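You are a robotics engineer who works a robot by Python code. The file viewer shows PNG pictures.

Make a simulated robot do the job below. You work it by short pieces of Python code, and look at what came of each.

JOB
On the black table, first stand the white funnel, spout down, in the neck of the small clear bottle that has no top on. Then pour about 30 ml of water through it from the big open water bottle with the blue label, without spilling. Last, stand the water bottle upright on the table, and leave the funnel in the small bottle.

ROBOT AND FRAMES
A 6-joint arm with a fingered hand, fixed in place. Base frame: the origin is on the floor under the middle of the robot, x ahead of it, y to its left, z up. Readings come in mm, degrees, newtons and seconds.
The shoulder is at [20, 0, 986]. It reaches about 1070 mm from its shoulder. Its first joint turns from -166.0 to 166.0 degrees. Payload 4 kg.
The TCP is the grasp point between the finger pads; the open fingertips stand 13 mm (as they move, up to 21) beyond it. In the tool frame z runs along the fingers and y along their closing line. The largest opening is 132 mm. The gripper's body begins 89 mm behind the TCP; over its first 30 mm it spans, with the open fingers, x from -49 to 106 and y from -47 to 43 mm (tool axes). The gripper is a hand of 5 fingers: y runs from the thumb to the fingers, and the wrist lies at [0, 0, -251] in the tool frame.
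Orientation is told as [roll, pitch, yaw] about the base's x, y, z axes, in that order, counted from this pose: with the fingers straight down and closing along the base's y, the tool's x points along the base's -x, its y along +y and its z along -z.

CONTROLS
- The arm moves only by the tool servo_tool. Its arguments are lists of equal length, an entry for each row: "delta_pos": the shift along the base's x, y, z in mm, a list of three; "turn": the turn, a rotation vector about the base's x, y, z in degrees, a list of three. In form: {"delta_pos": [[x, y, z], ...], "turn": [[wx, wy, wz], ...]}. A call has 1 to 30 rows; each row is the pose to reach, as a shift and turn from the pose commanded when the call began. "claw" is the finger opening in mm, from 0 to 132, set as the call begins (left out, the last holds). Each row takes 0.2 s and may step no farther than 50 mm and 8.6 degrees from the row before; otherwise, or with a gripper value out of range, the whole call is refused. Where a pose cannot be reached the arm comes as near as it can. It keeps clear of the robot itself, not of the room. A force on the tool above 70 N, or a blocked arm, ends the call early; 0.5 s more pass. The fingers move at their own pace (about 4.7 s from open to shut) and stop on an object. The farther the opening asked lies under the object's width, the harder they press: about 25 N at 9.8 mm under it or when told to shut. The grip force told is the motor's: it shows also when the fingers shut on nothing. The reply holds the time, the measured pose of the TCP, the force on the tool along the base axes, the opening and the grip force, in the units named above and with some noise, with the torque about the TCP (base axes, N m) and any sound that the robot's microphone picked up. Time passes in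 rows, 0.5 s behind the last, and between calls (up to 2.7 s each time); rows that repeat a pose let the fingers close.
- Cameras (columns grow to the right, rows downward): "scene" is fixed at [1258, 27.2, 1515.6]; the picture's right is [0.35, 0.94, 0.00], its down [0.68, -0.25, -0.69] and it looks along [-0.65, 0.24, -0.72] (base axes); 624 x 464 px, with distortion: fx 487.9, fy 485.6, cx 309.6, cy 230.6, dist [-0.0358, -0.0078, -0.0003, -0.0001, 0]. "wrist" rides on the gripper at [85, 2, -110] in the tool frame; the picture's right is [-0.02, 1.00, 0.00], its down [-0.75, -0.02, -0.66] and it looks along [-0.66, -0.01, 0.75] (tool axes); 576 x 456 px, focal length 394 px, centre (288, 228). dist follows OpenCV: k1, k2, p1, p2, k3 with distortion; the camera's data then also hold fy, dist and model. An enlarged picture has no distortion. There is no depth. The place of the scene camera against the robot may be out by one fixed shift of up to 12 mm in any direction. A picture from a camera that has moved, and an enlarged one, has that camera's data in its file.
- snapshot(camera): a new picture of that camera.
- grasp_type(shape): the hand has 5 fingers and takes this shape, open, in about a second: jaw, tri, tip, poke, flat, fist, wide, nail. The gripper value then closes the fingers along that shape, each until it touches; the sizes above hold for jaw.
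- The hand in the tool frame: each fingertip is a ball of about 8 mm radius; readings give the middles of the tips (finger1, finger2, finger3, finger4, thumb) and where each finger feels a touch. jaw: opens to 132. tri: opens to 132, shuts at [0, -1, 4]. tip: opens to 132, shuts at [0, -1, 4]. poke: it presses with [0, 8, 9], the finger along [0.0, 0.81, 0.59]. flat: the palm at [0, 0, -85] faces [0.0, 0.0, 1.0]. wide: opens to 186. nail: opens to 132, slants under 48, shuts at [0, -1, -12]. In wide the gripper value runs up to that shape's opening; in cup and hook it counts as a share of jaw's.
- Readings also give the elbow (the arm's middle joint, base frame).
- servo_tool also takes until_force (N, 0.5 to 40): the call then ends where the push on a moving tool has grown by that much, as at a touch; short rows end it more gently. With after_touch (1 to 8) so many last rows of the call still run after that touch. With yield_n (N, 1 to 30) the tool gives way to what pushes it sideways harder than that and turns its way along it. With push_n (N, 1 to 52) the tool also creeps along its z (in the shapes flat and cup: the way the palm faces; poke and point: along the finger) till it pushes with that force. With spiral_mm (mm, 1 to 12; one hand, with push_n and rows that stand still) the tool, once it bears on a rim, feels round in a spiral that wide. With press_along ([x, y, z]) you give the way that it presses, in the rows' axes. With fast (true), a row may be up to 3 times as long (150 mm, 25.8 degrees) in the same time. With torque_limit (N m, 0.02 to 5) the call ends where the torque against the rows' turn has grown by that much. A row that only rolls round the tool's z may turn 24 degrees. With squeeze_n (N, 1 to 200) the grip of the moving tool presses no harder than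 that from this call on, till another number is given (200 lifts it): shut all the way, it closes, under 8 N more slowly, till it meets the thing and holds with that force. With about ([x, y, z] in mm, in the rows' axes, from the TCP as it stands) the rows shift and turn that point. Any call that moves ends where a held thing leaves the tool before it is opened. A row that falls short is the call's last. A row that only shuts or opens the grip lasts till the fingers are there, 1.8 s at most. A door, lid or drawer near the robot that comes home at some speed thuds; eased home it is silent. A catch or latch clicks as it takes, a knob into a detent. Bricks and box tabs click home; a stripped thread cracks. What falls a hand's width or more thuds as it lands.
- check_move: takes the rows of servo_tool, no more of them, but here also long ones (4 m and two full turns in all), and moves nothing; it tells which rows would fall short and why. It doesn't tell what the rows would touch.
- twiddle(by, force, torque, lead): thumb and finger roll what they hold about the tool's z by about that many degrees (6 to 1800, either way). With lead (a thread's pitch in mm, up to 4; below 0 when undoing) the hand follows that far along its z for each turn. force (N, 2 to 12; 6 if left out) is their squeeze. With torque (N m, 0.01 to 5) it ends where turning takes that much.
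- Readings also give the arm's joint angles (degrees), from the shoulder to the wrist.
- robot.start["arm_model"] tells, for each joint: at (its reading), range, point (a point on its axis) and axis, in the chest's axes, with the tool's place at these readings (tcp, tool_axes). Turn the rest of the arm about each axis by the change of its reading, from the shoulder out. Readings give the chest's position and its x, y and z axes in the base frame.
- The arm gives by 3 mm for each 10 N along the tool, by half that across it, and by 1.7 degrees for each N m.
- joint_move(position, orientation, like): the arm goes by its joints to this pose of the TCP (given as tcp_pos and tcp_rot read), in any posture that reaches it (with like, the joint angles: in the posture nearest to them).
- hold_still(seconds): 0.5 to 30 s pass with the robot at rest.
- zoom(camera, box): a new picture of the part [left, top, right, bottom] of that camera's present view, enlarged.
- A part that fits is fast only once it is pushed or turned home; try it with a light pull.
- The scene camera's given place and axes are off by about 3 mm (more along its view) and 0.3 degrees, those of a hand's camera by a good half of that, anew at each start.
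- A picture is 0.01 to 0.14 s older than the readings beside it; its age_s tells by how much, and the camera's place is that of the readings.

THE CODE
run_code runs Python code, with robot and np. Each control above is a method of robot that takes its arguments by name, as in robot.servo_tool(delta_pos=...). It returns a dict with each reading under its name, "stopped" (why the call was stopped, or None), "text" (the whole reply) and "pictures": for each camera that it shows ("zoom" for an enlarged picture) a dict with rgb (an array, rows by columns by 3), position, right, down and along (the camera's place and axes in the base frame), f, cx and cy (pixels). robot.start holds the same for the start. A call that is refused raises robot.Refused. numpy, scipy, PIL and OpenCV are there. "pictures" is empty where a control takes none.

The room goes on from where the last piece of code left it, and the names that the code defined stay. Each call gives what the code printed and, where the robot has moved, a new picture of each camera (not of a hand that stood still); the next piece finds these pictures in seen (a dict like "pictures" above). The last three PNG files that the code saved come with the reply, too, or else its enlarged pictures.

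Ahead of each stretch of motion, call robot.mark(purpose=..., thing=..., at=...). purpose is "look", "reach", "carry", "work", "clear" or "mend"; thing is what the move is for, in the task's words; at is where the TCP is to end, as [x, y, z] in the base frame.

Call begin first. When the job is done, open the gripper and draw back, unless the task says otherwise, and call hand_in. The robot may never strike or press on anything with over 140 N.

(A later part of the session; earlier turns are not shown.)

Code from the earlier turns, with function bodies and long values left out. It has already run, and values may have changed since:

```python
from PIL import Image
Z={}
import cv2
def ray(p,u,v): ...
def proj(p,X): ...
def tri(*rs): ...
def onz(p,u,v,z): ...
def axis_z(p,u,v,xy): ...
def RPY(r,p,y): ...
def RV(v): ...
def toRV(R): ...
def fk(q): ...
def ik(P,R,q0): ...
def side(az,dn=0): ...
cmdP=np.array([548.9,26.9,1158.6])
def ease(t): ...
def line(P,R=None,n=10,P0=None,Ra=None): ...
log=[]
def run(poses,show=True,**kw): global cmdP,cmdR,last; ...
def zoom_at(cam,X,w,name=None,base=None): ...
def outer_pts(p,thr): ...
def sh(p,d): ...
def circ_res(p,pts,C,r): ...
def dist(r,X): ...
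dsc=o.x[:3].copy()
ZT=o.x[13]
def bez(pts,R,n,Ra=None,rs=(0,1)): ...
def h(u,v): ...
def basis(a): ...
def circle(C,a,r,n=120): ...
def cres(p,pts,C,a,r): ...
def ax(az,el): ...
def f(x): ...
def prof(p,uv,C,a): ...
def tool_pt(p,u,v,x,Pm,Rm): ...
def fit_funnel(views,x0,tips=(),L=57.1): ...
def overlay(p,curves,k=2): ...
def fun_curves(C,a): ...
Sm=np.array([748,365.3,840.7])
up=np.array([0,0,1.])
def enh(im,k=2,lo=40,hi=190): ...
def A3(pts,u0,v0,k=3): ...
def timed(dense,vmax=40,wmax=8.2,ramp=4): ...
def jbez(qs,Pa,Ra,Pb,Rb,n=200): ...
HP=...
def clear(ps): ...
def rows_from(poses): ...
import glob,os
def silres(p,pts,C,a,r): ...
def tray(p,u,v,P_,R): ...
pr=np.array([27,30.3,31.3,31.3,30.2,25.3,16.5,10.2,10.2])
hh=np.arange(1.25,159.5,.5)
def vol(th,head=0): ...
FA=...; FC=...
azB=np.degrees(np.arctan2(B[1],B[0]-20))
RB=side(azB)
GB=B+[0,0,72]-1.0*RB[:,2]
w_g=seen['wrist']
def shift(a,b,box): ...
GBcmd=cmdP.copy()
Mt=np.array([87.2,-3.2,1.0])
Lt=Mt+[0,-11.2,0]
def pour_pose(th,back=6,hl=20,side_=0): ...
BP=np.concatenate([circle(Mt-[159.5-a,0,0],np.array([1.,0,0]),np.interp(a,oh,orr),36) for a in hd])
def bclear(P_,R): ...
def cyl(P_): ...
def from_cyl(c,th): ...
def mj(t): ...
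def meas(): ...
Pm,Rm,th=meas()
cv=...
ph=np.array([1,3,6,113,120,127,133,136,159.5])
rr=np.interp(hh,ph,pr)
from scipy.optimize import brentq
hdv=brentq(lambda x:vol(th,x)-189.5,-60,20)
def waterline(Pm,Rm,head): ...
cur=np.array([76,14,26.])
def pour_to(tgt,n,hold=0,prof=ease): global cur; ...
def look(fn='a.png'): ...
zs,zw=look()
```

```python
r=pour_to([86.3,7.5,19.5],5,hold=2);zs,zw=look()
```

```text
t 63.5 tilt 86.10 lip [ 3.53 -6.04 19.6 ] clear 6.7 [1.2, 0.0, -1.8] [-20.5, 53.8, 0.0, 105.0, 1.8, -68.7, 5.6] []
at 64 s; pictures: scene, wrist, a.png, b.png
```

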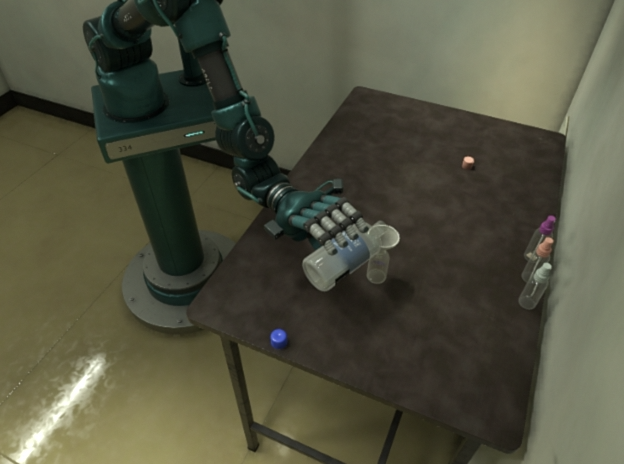

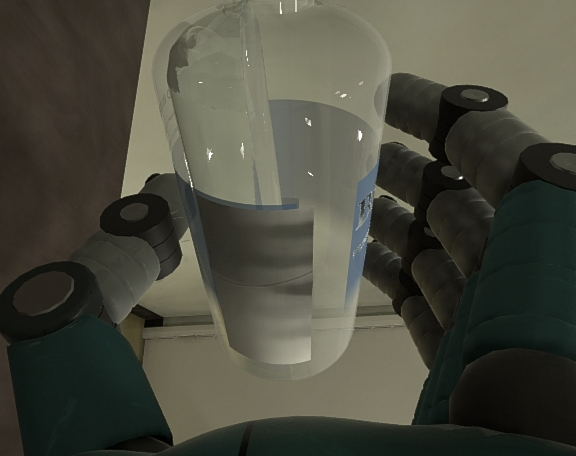

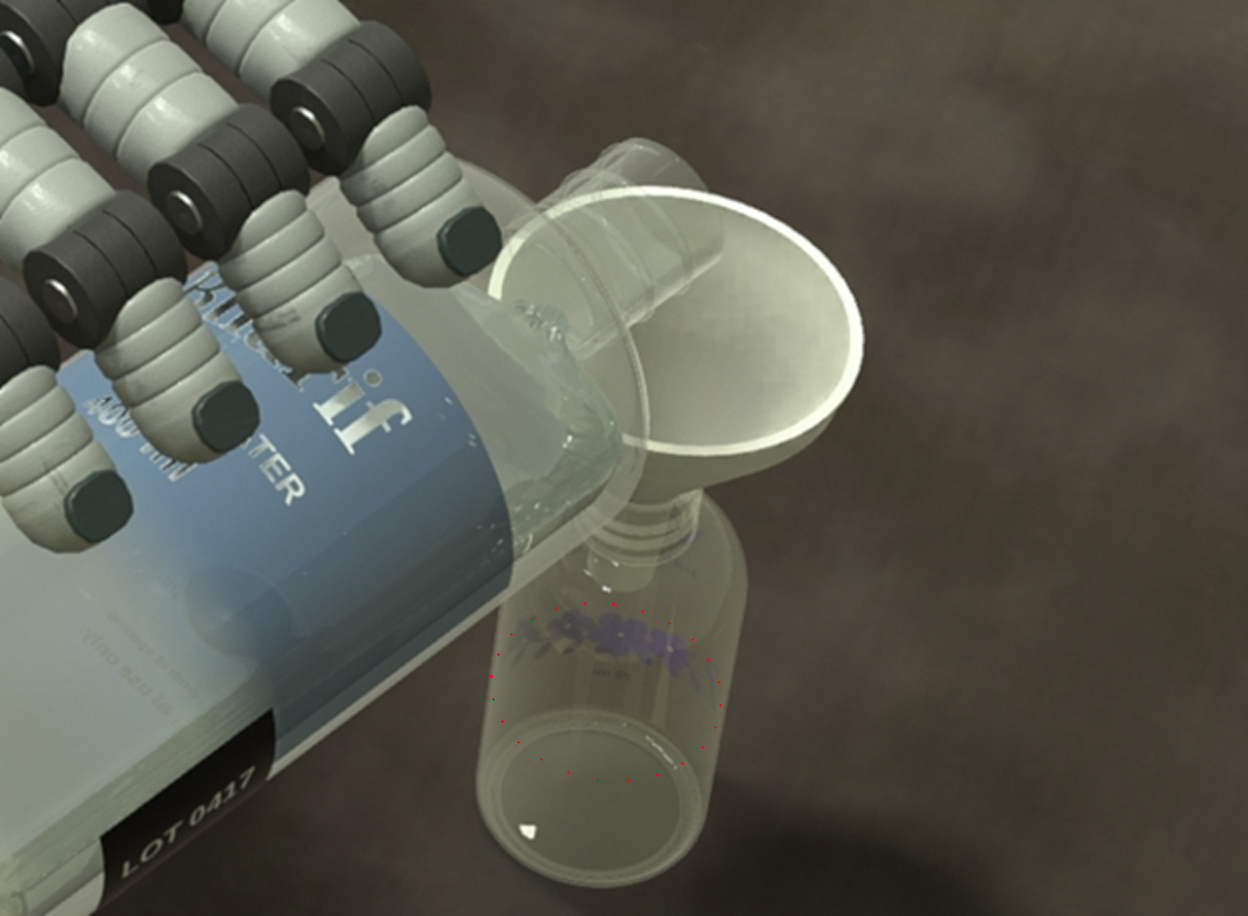

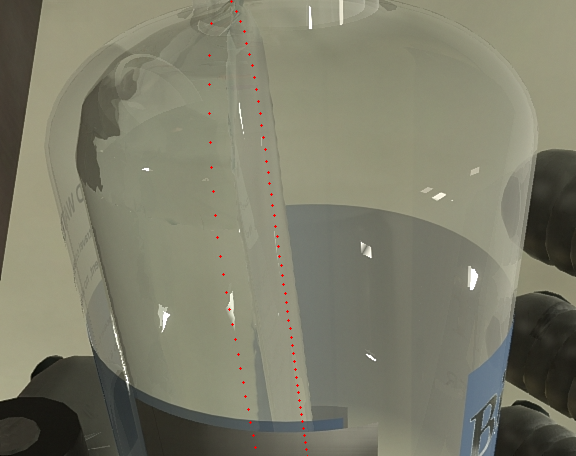

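```python
r=pour_to([87.2,8,19.5],5,hold=2);zs,zw=look()
```

```text
t 65.1 tilt 86.70 lip [ 2.62 -6.58 19.88] clear 7.3 [0.8, 0.9, -2.4] [-20.5, 53.7, 0.0, 105.0, 1.8, -68.7, 4.9] []
at 66 s; pictures: scene, wrist, a.png, b.png
```

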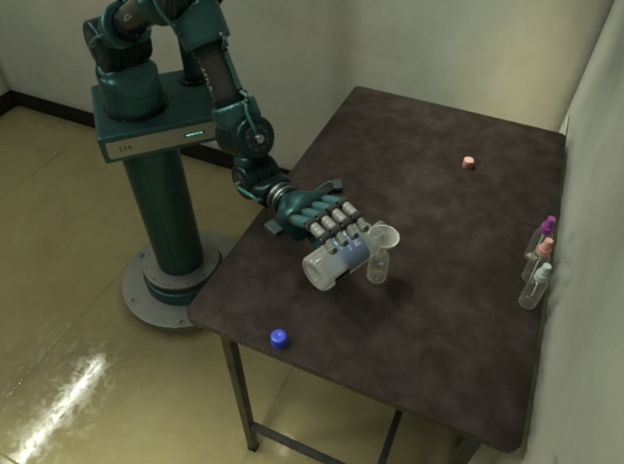

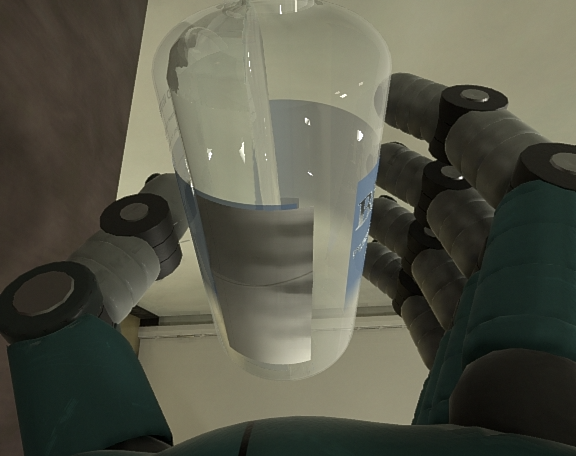

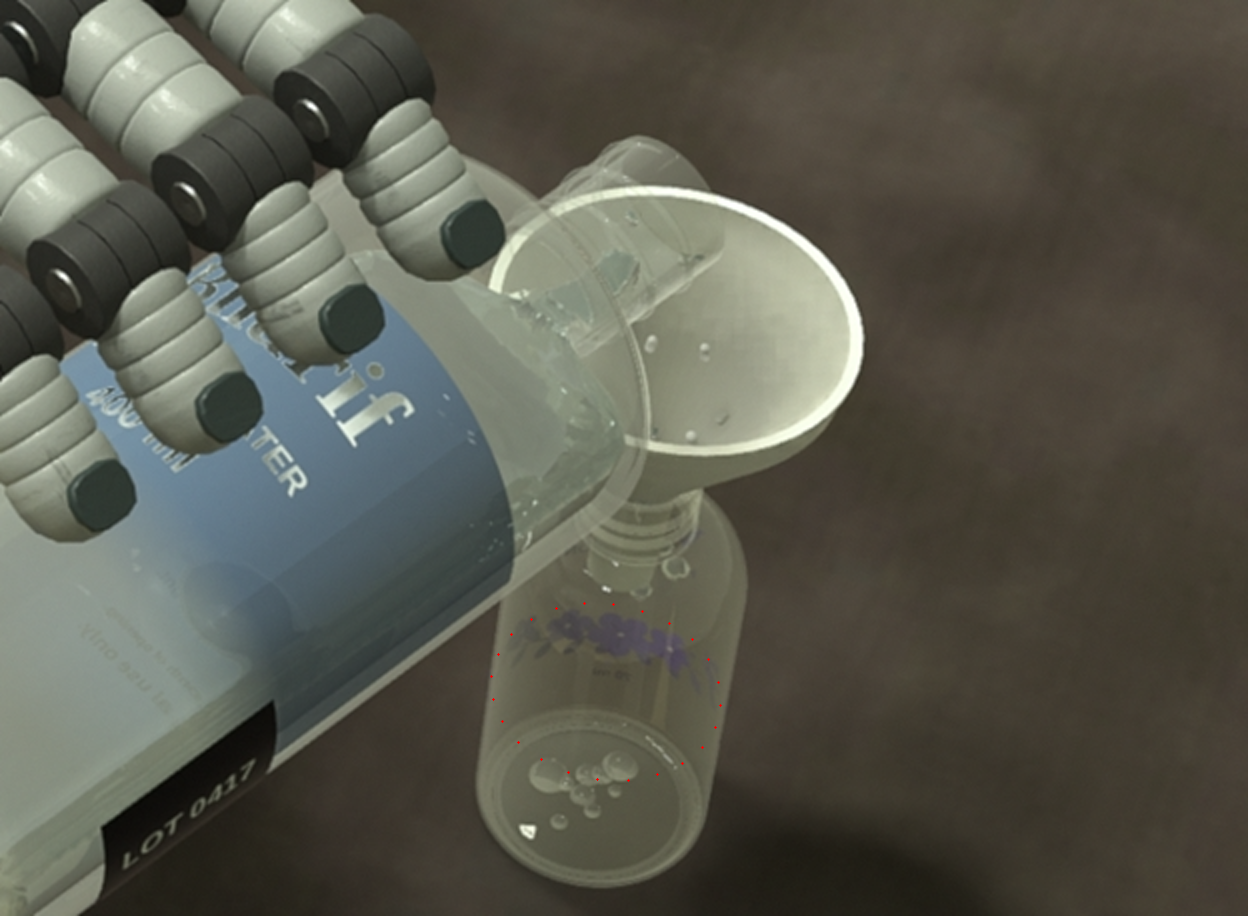

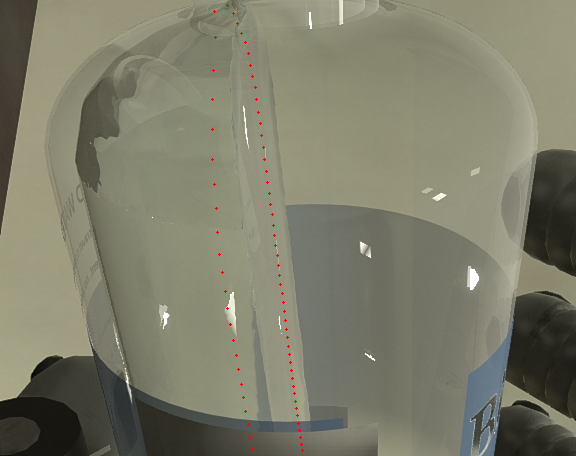

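```python
zs,zw=look()
```

```text
at 69 s; pictures: a.png, b.png
```

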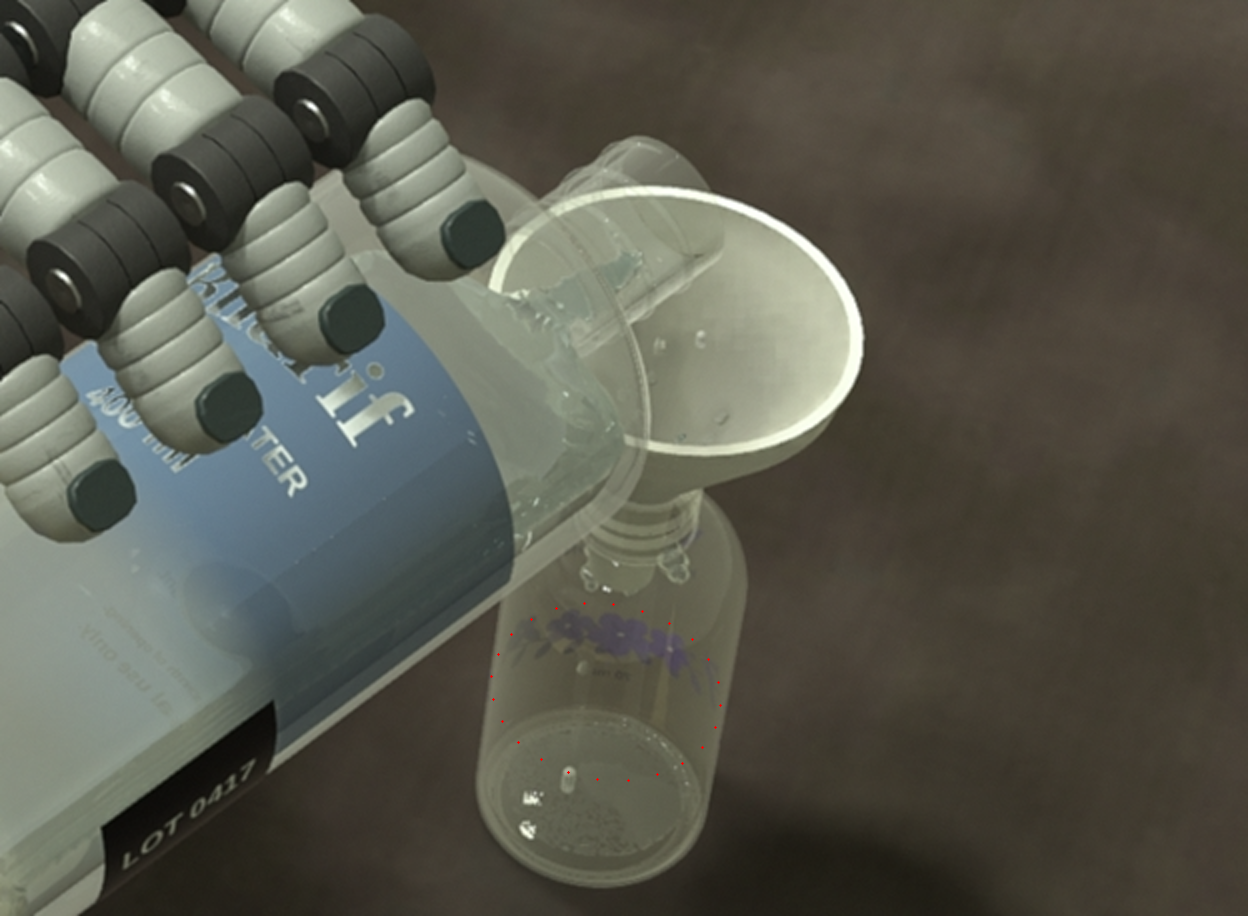

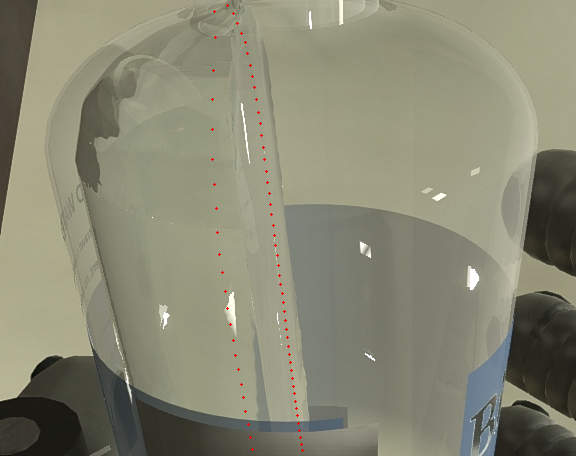

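```python
def lookS(fn='b.png'):
    z=sh(zoom_at('scene',np.r_[Sm[:2],ZT+35]-dsc,80),dsc);k=3
    im=enh(z['rgb'],k,40,150);d=z['position'][:2]-Sm[:2];d/=np.linalg.norm(d)
    for hh_ in range(5,41,5):
        for s_,col in((1,(255,0,0)),(-1,(0,255,255))):
            u,v=(proj(z,np.r_[Sm[:2]+s_*18.6*d,ZT+hh_])[0]+.5)*k-.5
            cv2.circle(im,(int(u),int(v)),2,col,-1);cv2.putText(im,str(hh_),(int(u)+6,int(v)+4),0,.4,col,1)
    Image.fromarray(im[200:1200,550:1350]).save(fn);return z
r=pour_to([88.1,8,19.5],5,hold=5);zs,zw=look();z=lookS()
```

```text
t 73.9 tilt 88.10 lip [ 2.99 -7.85 19.94] clear 9.1 [0.7, -0.8, -2.5] [-20.4, 53.5, 0.0, 105.1, 1.6, -68.7, 3.4] []
at 75 s; pictures: scene, wrist, a.png, b.png
```

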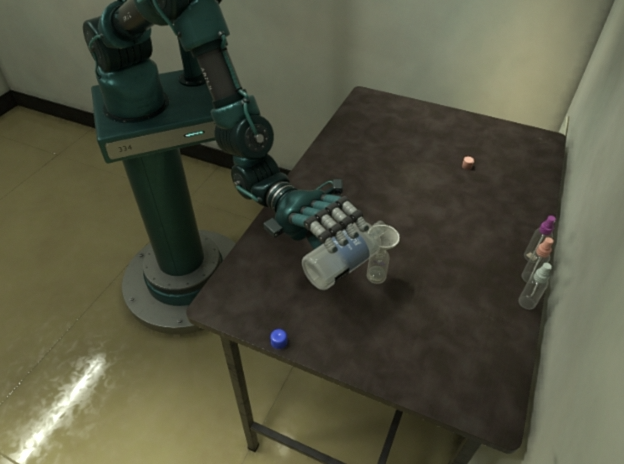

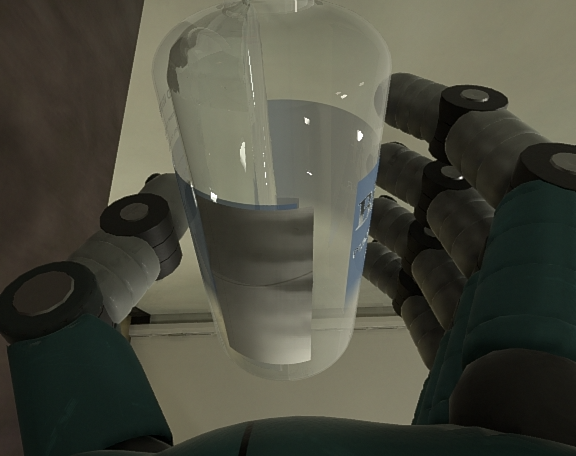

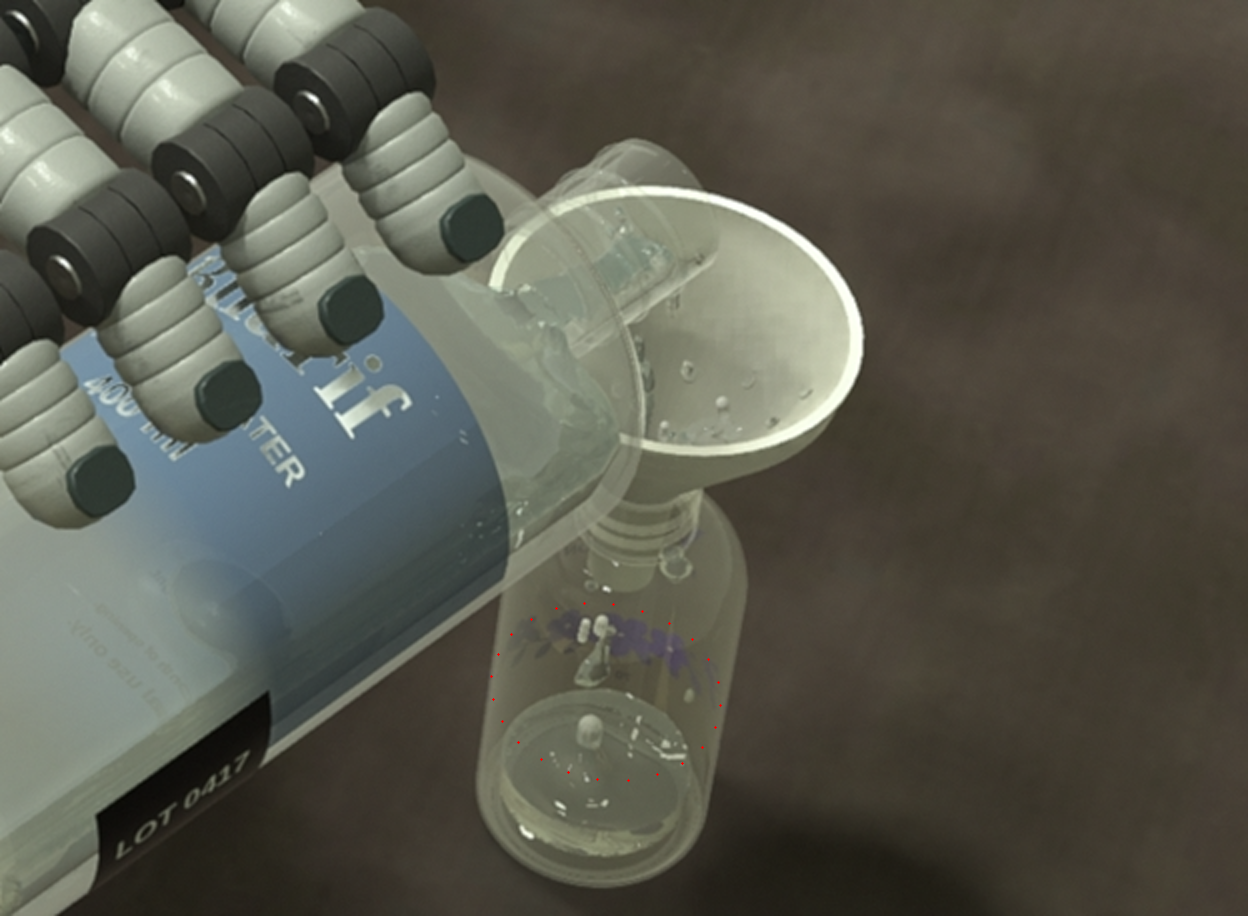

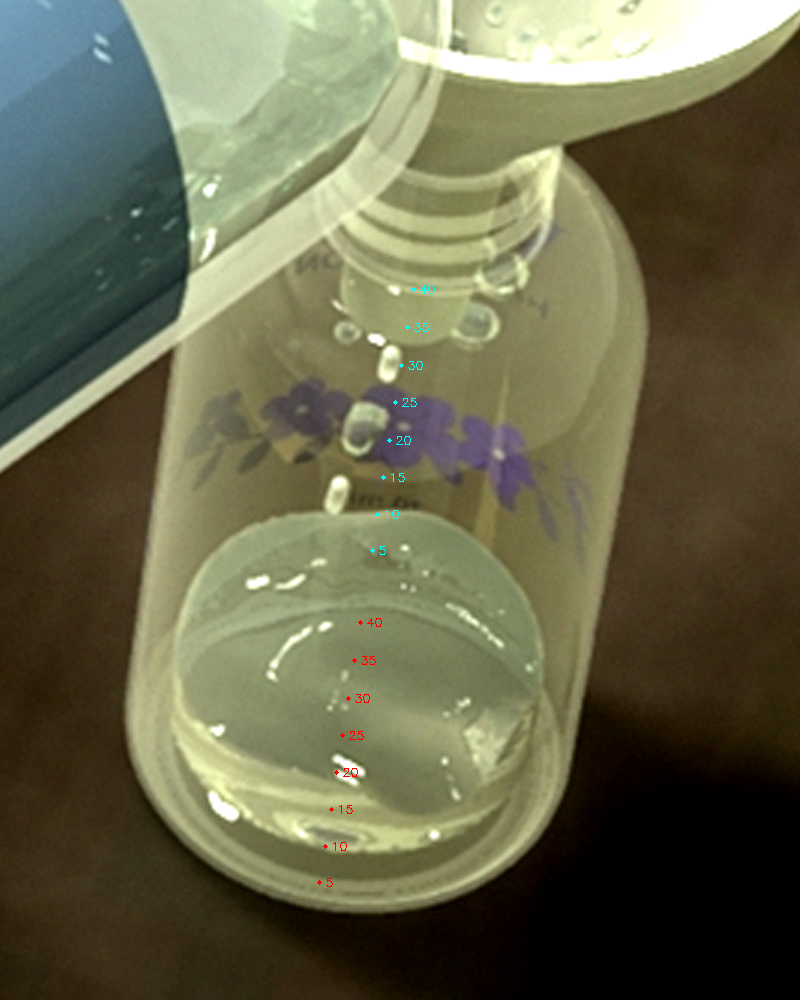

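```python
for _,_,l in log:
    if 'mean force' in l: print(l['clock'],l['mean force'])
r=robot.hold_still(seconds=2);print(r['clock'],r['text'])
zs,zw=look();z=lookS()
```

```text
10.0 [0.14, 0.23, 0.04]
23.1 [-0.42, -0.97, 3.62]
33.9 [0.03, -0.05, -0.04]
48.0 [-0.05, -0.25, 0.01]
61.8 [-0.08, -0.16, -2.26]
63.5 [0.11, 0.05, -2.51]
65.1 [0.11, 0.08, -2.11]
73.9 [0.07, -0.12, -2.02]
80.3 clock: 80.3
tcp_pos: [779.8, 276.3, 906.3]
tcp_rot: [90.1, 1.9, -70.2]
wrist_force: [-0.3, -0.7, -2.1]
mean force: [0.07, 0.16, -1.77]
torque: [0.05, 0.02, -0.02]
grip_width: 57.7
grasp_force: 15.6
shape: jaw
fingertips: [[34.2, 34.7, 4.5], [11.1, 34.5, 5.4], [-13.0, 34.0, 6.3], [-34.8, 34.7, 4.0], [-0.5, -42.1, 3.0]]
touch: [[34.6, 28.6, 7.0], [11.0, 28.0, 6.1], [-12.3, 27.4, 7.2], [-35.0, 28.1, 5.5], [0.3, -34.3, 1.9]]
joint angles: [-20.4, 53.5, 0.0, 105.1, 1.6, -68.7, 3.4]
elbow: [386.1, 134.6, 1221.5]
chest position: [1.4, -0.8, 984.7]
chest axes: [[1.0, 0.0, 0.0], [0.0, 1.0, 0.0], [0.0, 0.0, 1.0]]
at 82 s; pictures: scene, wrist, a.png, b.png
```

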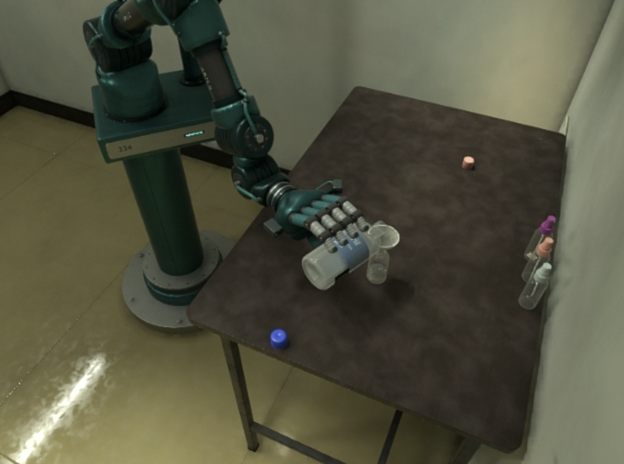

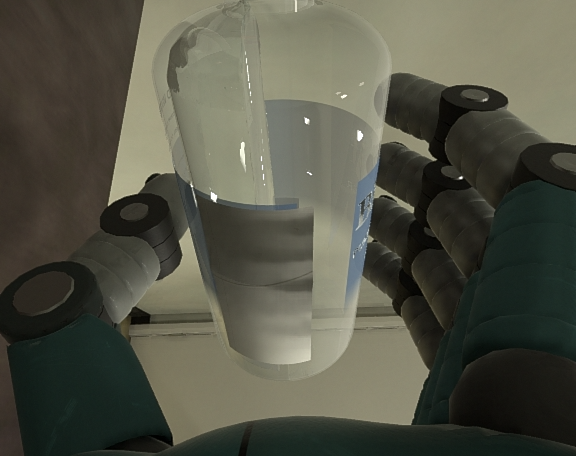

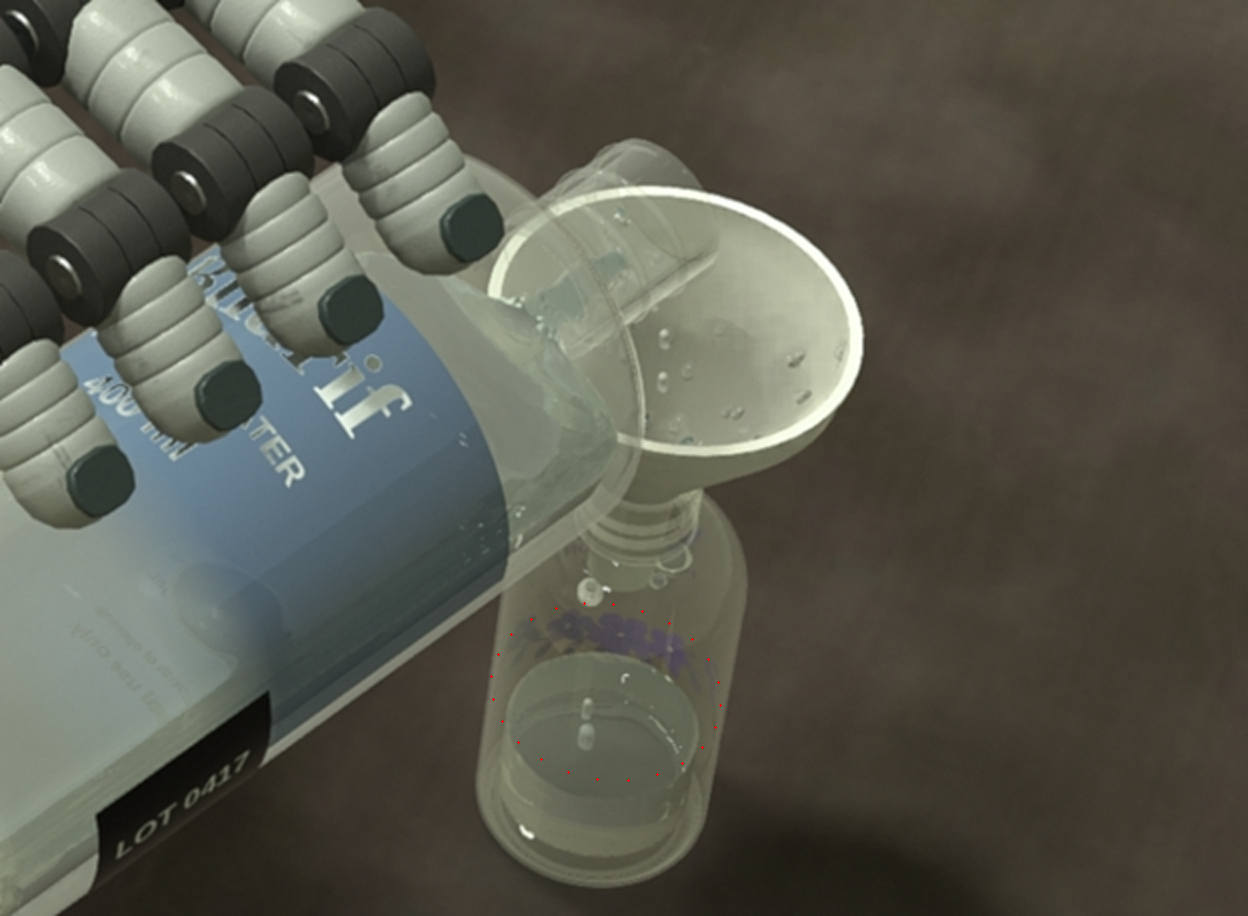

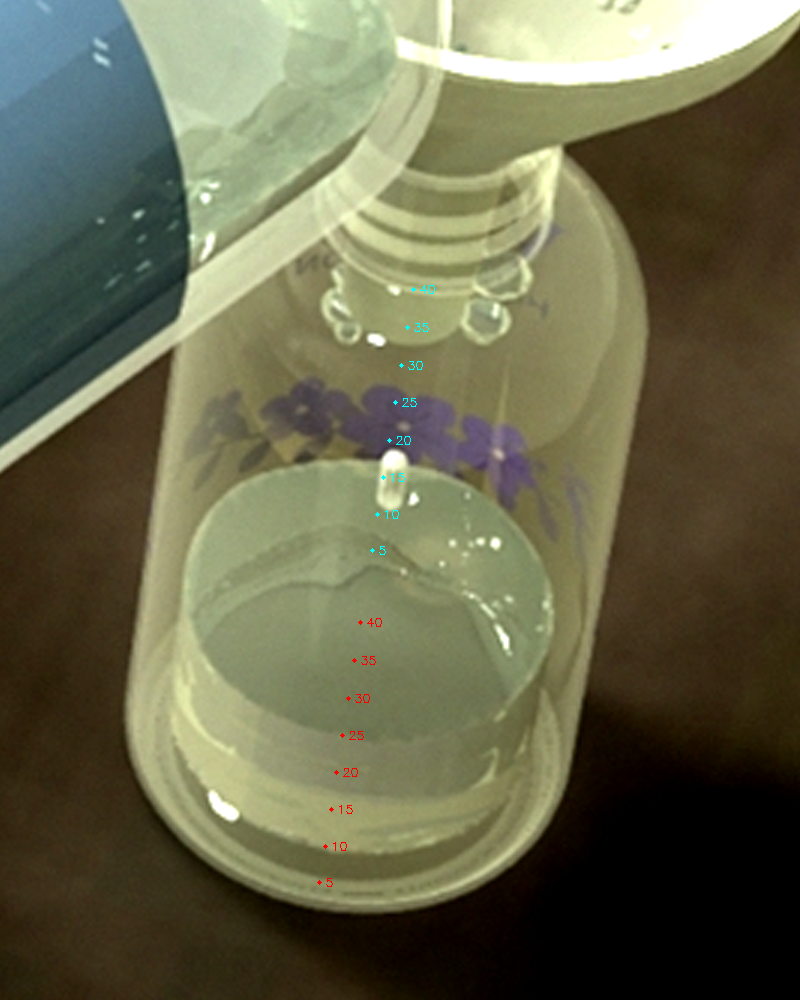

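```python
zw_881=zw
r=pour_to([88.9,7.5,19],5,hold=8);zs,zw=look();z=lookS()
print(sorted(os.listdir('pics'))[-45:])
```

```text
t 85.6 tilt 88.90 lip [ 2.12 -6.63 20.31] clear 8.5 [0.2, -0.8, -3.0] [-20.3, 53.4, 0.0, 105.2, 0.8, -68.5, 1.8] []
['114_zoom.png', '115_zoom.json', '115_zoom.png', '116_scene.json', '116_scene.png', '116_wrist.json', '116_wrist.png', '118_zoom.json', '118_zoom.png', '119_zoom.json', '119_zoom.png', '120_scene.json', '120_scene.png', '120_wrist.json', '120_wrist.png', '121_zoom.json', '121_zoom.png', '122_zoom.json', '122_zoom.png', '124_zoom.json', '124_zoom.png', '125_zoom.json', '125_zoom.png', '126_zoom.json', '126_zoom.png', '127_scene.json', '127_scene.png', '127_wrist.json', '127_wrist.png', '129_zoom.json', '129_zoom.png', '130_zoom.json', '130_zoom.png', '131_zoom.json', '131_zoom.png', '132_scene.json', '132_scene.png', '132_wrist.json', '132_wrist.png', '134_zoom.json', '134_zoom.png', '135_zoom.json', '135_zoom.png', '136_zoom.json', '136_zoom.png']
at 87 s; pictures: scene, wrist, a.png, b.png
```

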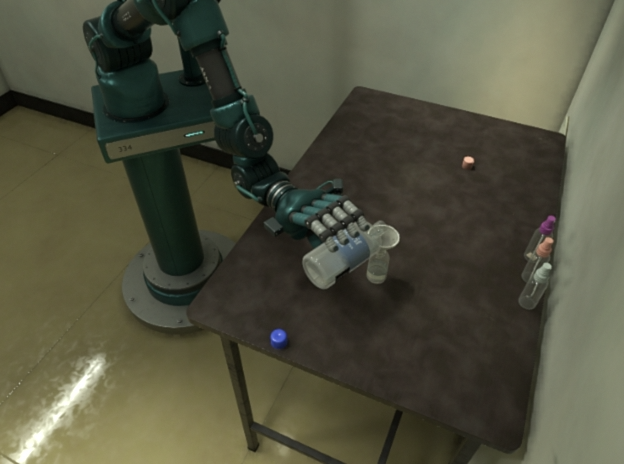

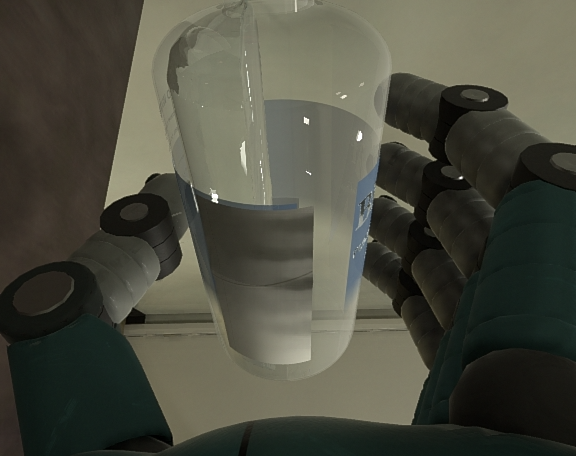

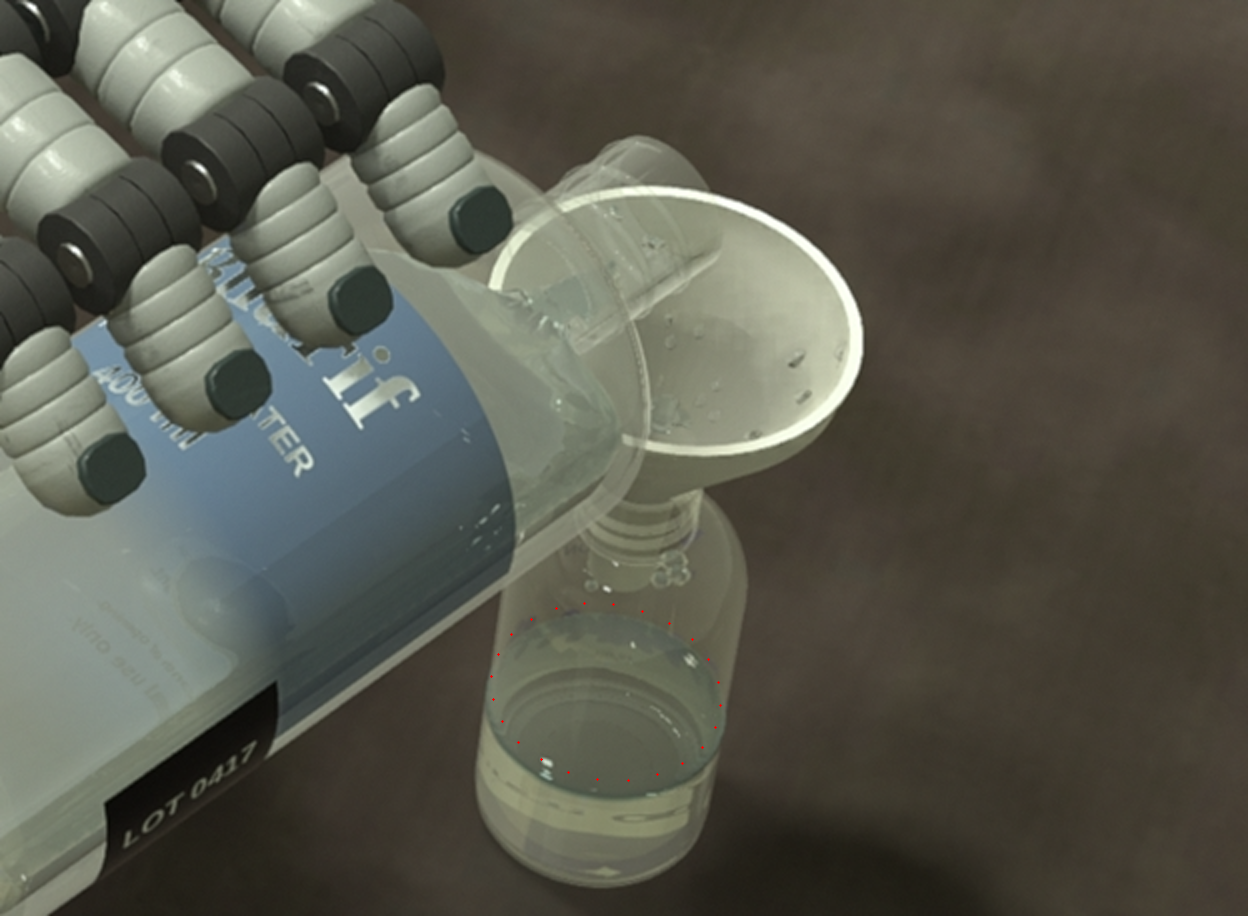

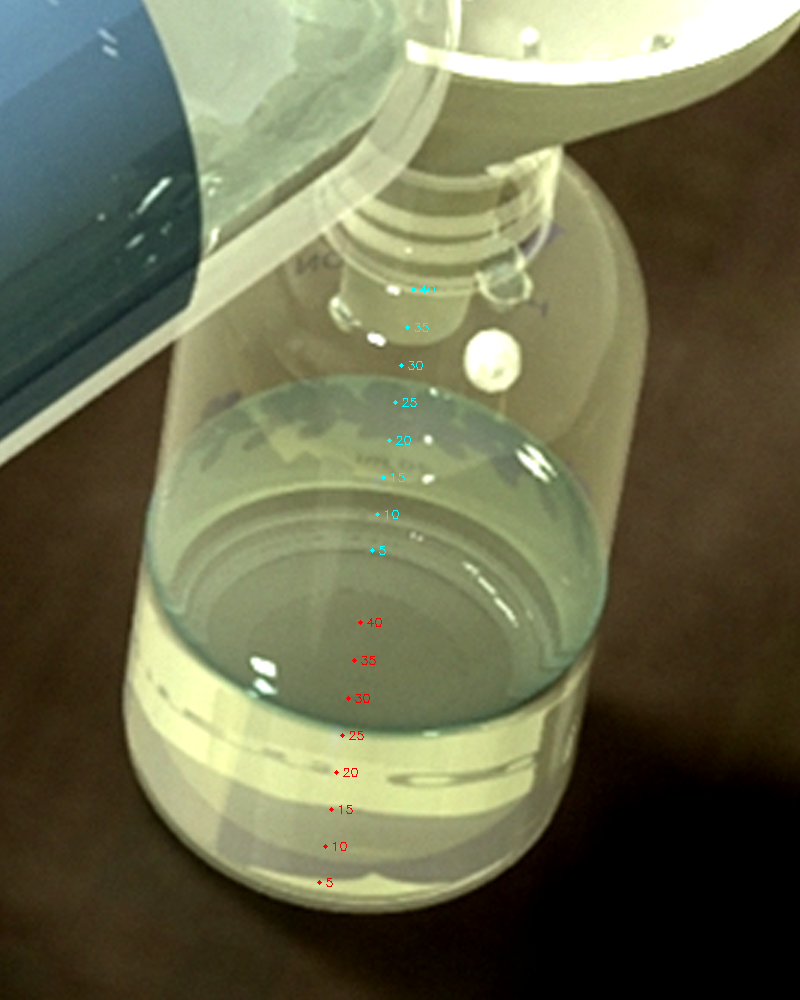

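```python
r=pour_to([78,11,25],12);zs,zw=look();z=lookS()
```

```text
t 93.0 tilt 78.20 lip [ 3.4  -8.95 24.87] clear 7.9 [-0.2, -0.4, -2.0] [-19.6, 54.5, 0.0, 104.9, -0.9, -69.2, 11.0] []
at 94 s; pictures: scene, wrist, a.png, b.png
```

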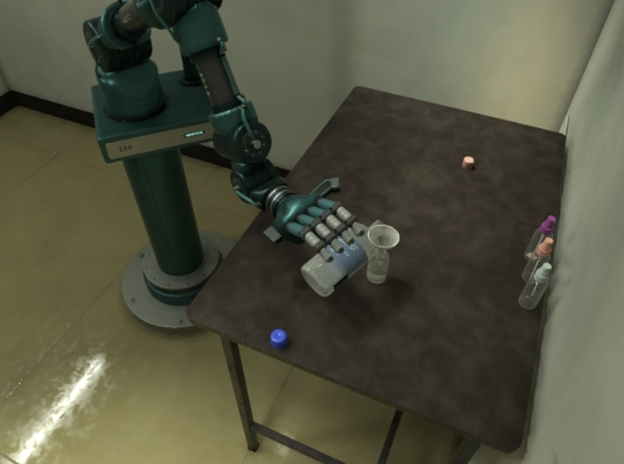

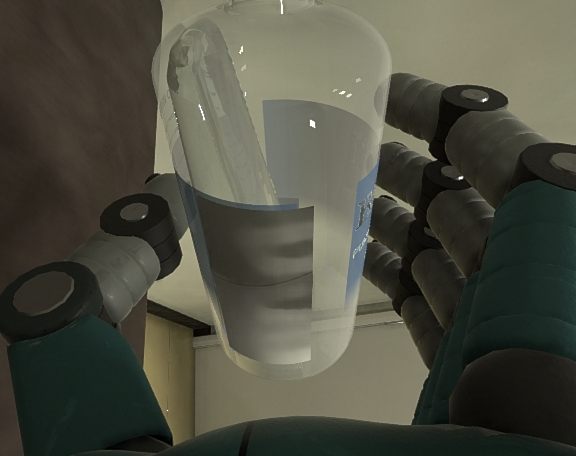

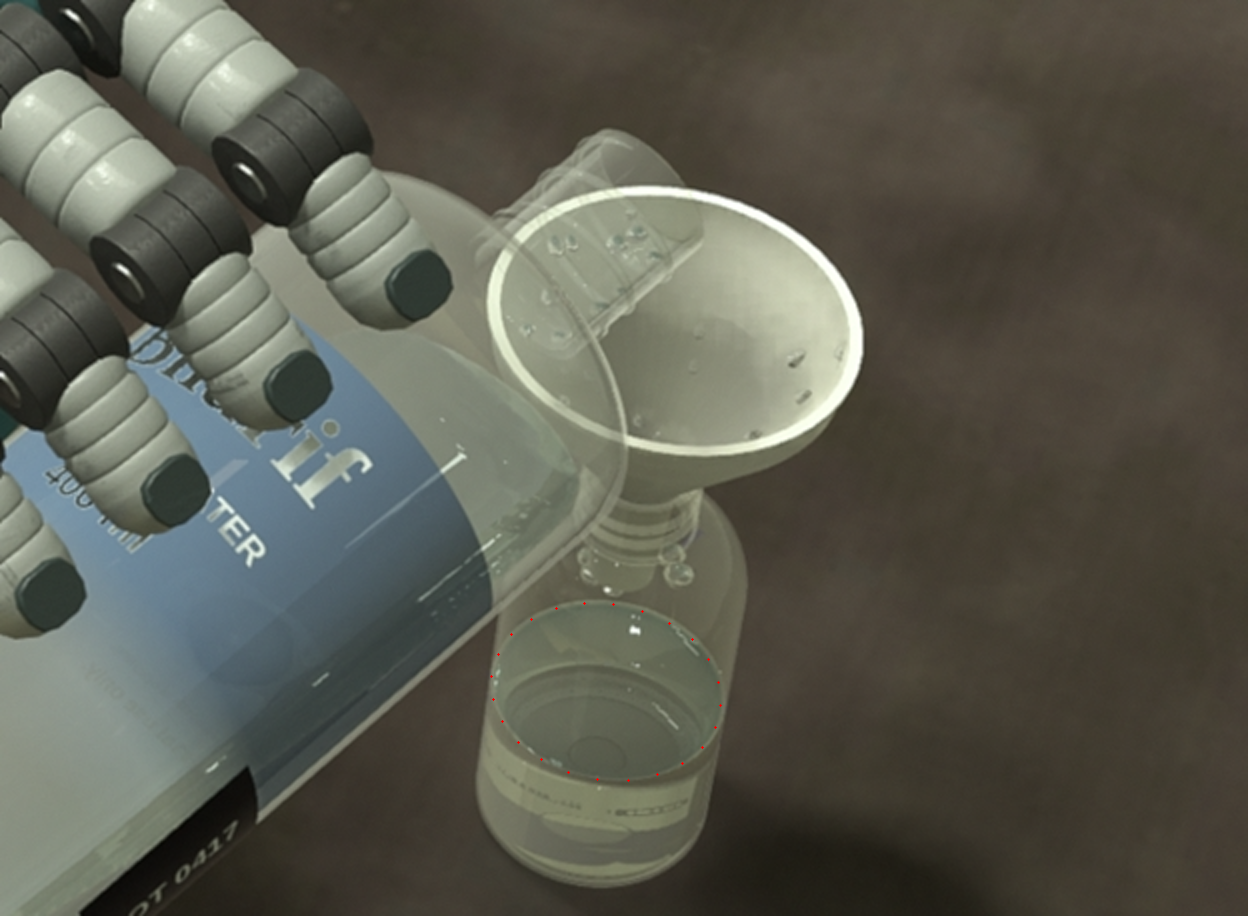

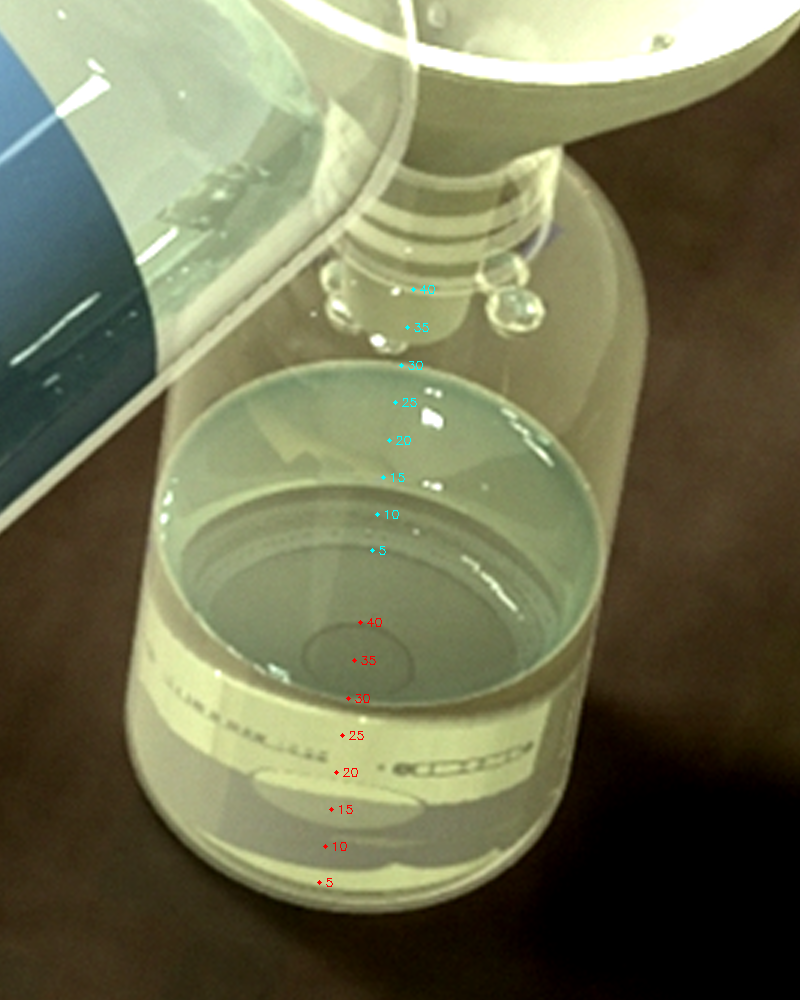

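```python
c0,c1=cyl(cmdP),cyl(GBcmd+[0,0,8]);n=28;ps=[]
for i in range(1,n+1):
    t=i/n;e=ease(t);c=c0+(c1-c0)*[ease(max(0,(t-.1)/.9)),e,0];c[2]=c0[2]+(c1[2]-c0[2])*ease(max(0,(t-.45)/.55))+10*np.sin(np.pi*t)**2
    ps.append(from_cyl(c,78*(1-.5*(mj(t/.85)+ease(min(1,t/.85))))))
cl=[round(bclear(*p)) for p in ps];print(cl,[round((BP@R.T+p)[:,2].min()-ZT) for p,R in ps],[round((HP@R.T+p)[:,2].min()-ZT) for p,R in ps])
ck=robot.check_move(**rows_from(ps))['text'];print(ck)
assert 'every row is in reach' in ck and min(cl)>=7
robot.mark(purpose='carry',thing='big water bottle',at=GBcmd.tolist())
r=run(ps,show=False)
d=shift(w_g['rgb'],robot.snapshot(camera='wrist')['pictures']['wrist']['rgb'],(280,195,325,225));print(d,meas())
assert not r['stopped'] and abs(d[0])<=3 and abs(d[1])<=3
r=run(line(GBcmd+[0,0,-1.2],RB,6),until_force=3)
Z['s20']=zoom_at('scene',GB-dsc+[-10,0,10],130)
```

```text
[10, 11, 14, 17, 22, 28, 35, 43, 51, 61, 72, 83, 94, 105, 116, 125, 133, 141, 149, 156, 163, 169, 174, 179, 182, 185, 186, 187] [90, 89, 89, 87, 86, 84, 82, 79, 77, 75, 73, 72, 71, 69, 66, 63, 59, 54, 49, 43, 37, 31, 24, 19, 14, 11, 8, 8] [45, 45, 45, 45, 46, 46, 47, 48, 50, 52, 55, 59, 64, 68, 71, 73, 73, 72, 70, 67, 62, 57, 52, 46, 41, 38, 36, 35]
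every row is in reach
fingertips at the last pose, as now bent (base frame): [[714.0, 89.0, 872.0], [714.0, 89.0, 849.0], [715.0, 89.0, 825.0], [714.0, 88.0, 802.0], [698.0, 163.0, 838.0]]
(-1, 0, 0.96) (array([703.2, 120.9, 836.6]), array([[ 0.  ,  0.17,  0.99],
       [-0.  , -0.99,  0.17],
       [ 1.  , -0.  ,  0.  ]]), np.float64(1.7075472925031877e-06))
STOPPED stopped in row 6: the force on the tool changed by as much as was asked; the commanded pose now lies on the row's line, as far along as the tool got
clock: 101.5
tcp_pos: [703.6, 120.4, 829.6]
tcp_rot: [-86.0, 89.9, 103.9]
wrist_force: [0.1, 0.2, 1.4]
torque: [0.02, 0.04, 0.01]
grip_width: 57.7
grasp_force: 15.9
shape: jaw
fingertips: [[34.2, 34.7, 4.5], [11.1, 34.5, 5.4], [-13.0, 34.0, 6.3], [-34.8, 34.7, 4.0], [-0.5, -42.1, 3.0]]
touch: [[34.5, 28.2, 6.5], [10.9, 28.2, 6.1], [-11.2, 28.8, 6.2], [-35.6, 29.2, 6.0], [0.1, -34.1, 1.6]]
joint angles: [-9.9, 58.6, 0.0, 122.5, -1.6, -91.1, 88.6]
elbow: [421.6, 66.4, 1188.3]
joints allow a turn about the tool's z of: [80.0, -260.0]
chest position: [1.4, -0.8, 984.7]
chest axes: [[1.0, 0.0, 0.0], [0.0, 1.0, 0.0], [0.0, 0.0, 1.0]]
stopped in row 6: the force on the tool changed by as much as was asked; the commanded pose now lies on the row's line, as far along as the tool got
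cmd [703.6 120.4 829.6]
at 102 s; pictures: scene, wrist, 147_zoom.png
```

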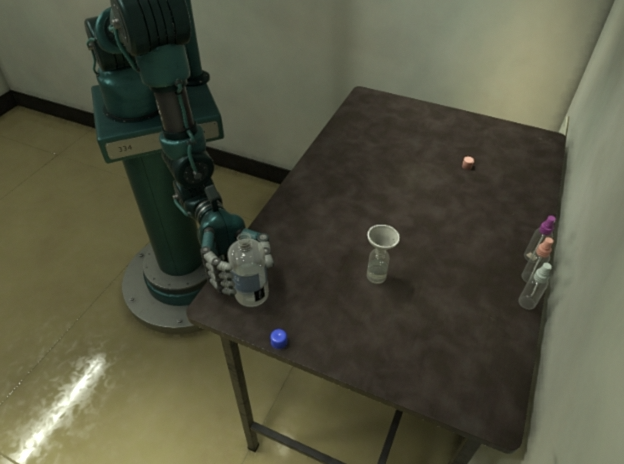

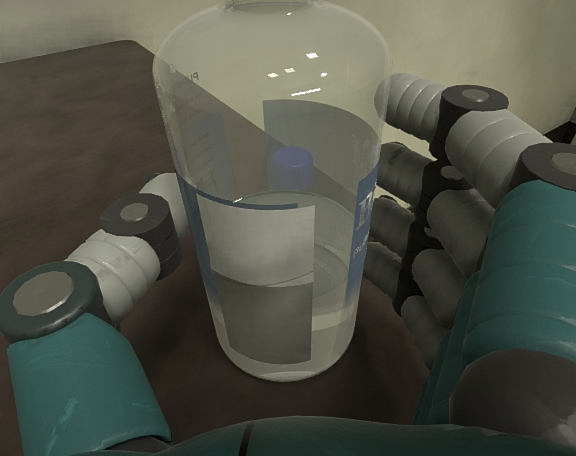

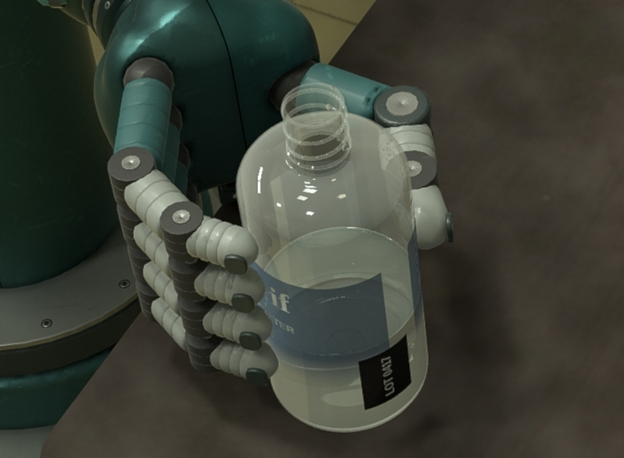

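```python
cmdR=RB.copy()
Pe=cmdP-115*RB[:,2]+[0,0,90];Re=side(azB,15)
ps=bez([cmdP-70*RB[:,2]+[0,0,8],cmdP-110*RB[:,2]+[0,0,35],Pe],Re,12,rs=(.25,1))
ck=robot.check_move(**rows_from(ps))['text'];print(ck);assert 'every row is in reach' in ck
robot.mark(purpose='clear',thing='big water bottle',at=Pe.tolist())
r=run([(cmdP,cmdR)],claw=100,show=False);print(r['grip_width'],r['wrist_force'],r.get('touch'))
assert r['grip_width']>90
r=run(ps)
zb2=sh(robot.zoom(camera='scene',box=[193,230,301,310])['pictures']['zoom'],dsc)
Image.fromarray(enh(zb2['rgb'][:,160:460],3)).save('a.png')
z=zoom_at('scene',Sm-dsc+[0,0,-20],130);Image.fromarray(overlay(sh(z,dsc),[circle(np.r_[Sm[:2],ZT+29.5],up,18.6,24)])).save('b.png')
z=robot.zoom(camera='scene',box=[215,190,455,366])['pictures']['zoom'];Image.fromarray(enh(z['rgb'],2,20,170)).save('c.png')
```

```text
every row is in reach
fingertips at the last pose, as now bent (base frame): [[609.0, 70.0, 952.0], [603.0, 69.0, 930.0], [598.0, 68.0, 906.0], [592.0, 66.0, 884.0], [585.0, 143.0, 919.0]]
98.2 [0.7, 0.3, 0.7] None
clock: 106.0
tcp_pos: [590.3, 101.6, 918.9]
tcp_rot: [-1.0, 74.9, -170.7]
wrist_force: [0.7, 0.7, 0.3]
torque: [-0.02, -0.01, 0.0]
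grip_width: 98.2
grasp_force: 0.1
shape: jaw
fingertips: [[34.4, 57.5, 6.2], [12.4, 59.0, 5.5], [-12.1, 58.5, 5.2], [-34.7, 58.8, 6.8], [0.7, -60.5, 2.1]]
joint angles: [-9.3, 33.9, 0.0, 144.6, -2.8, -73.5, 87.3]
elbow: [305.2, 45.7, 1340.8]
joints allow a turn about the tool's z of: [120.0, -300.0]
chest position: [1.3, -0.8, 984.7]
chest axes: [[1.0, 0.0, 0.0001], [0.0, 1.0, 0.0], [-0.0001, 0.0, 1.0]]
cmd [590.36 100.37 919.6 ]
at 106 s; pictures: scene, wrist, a.png, b.png, c.png
```

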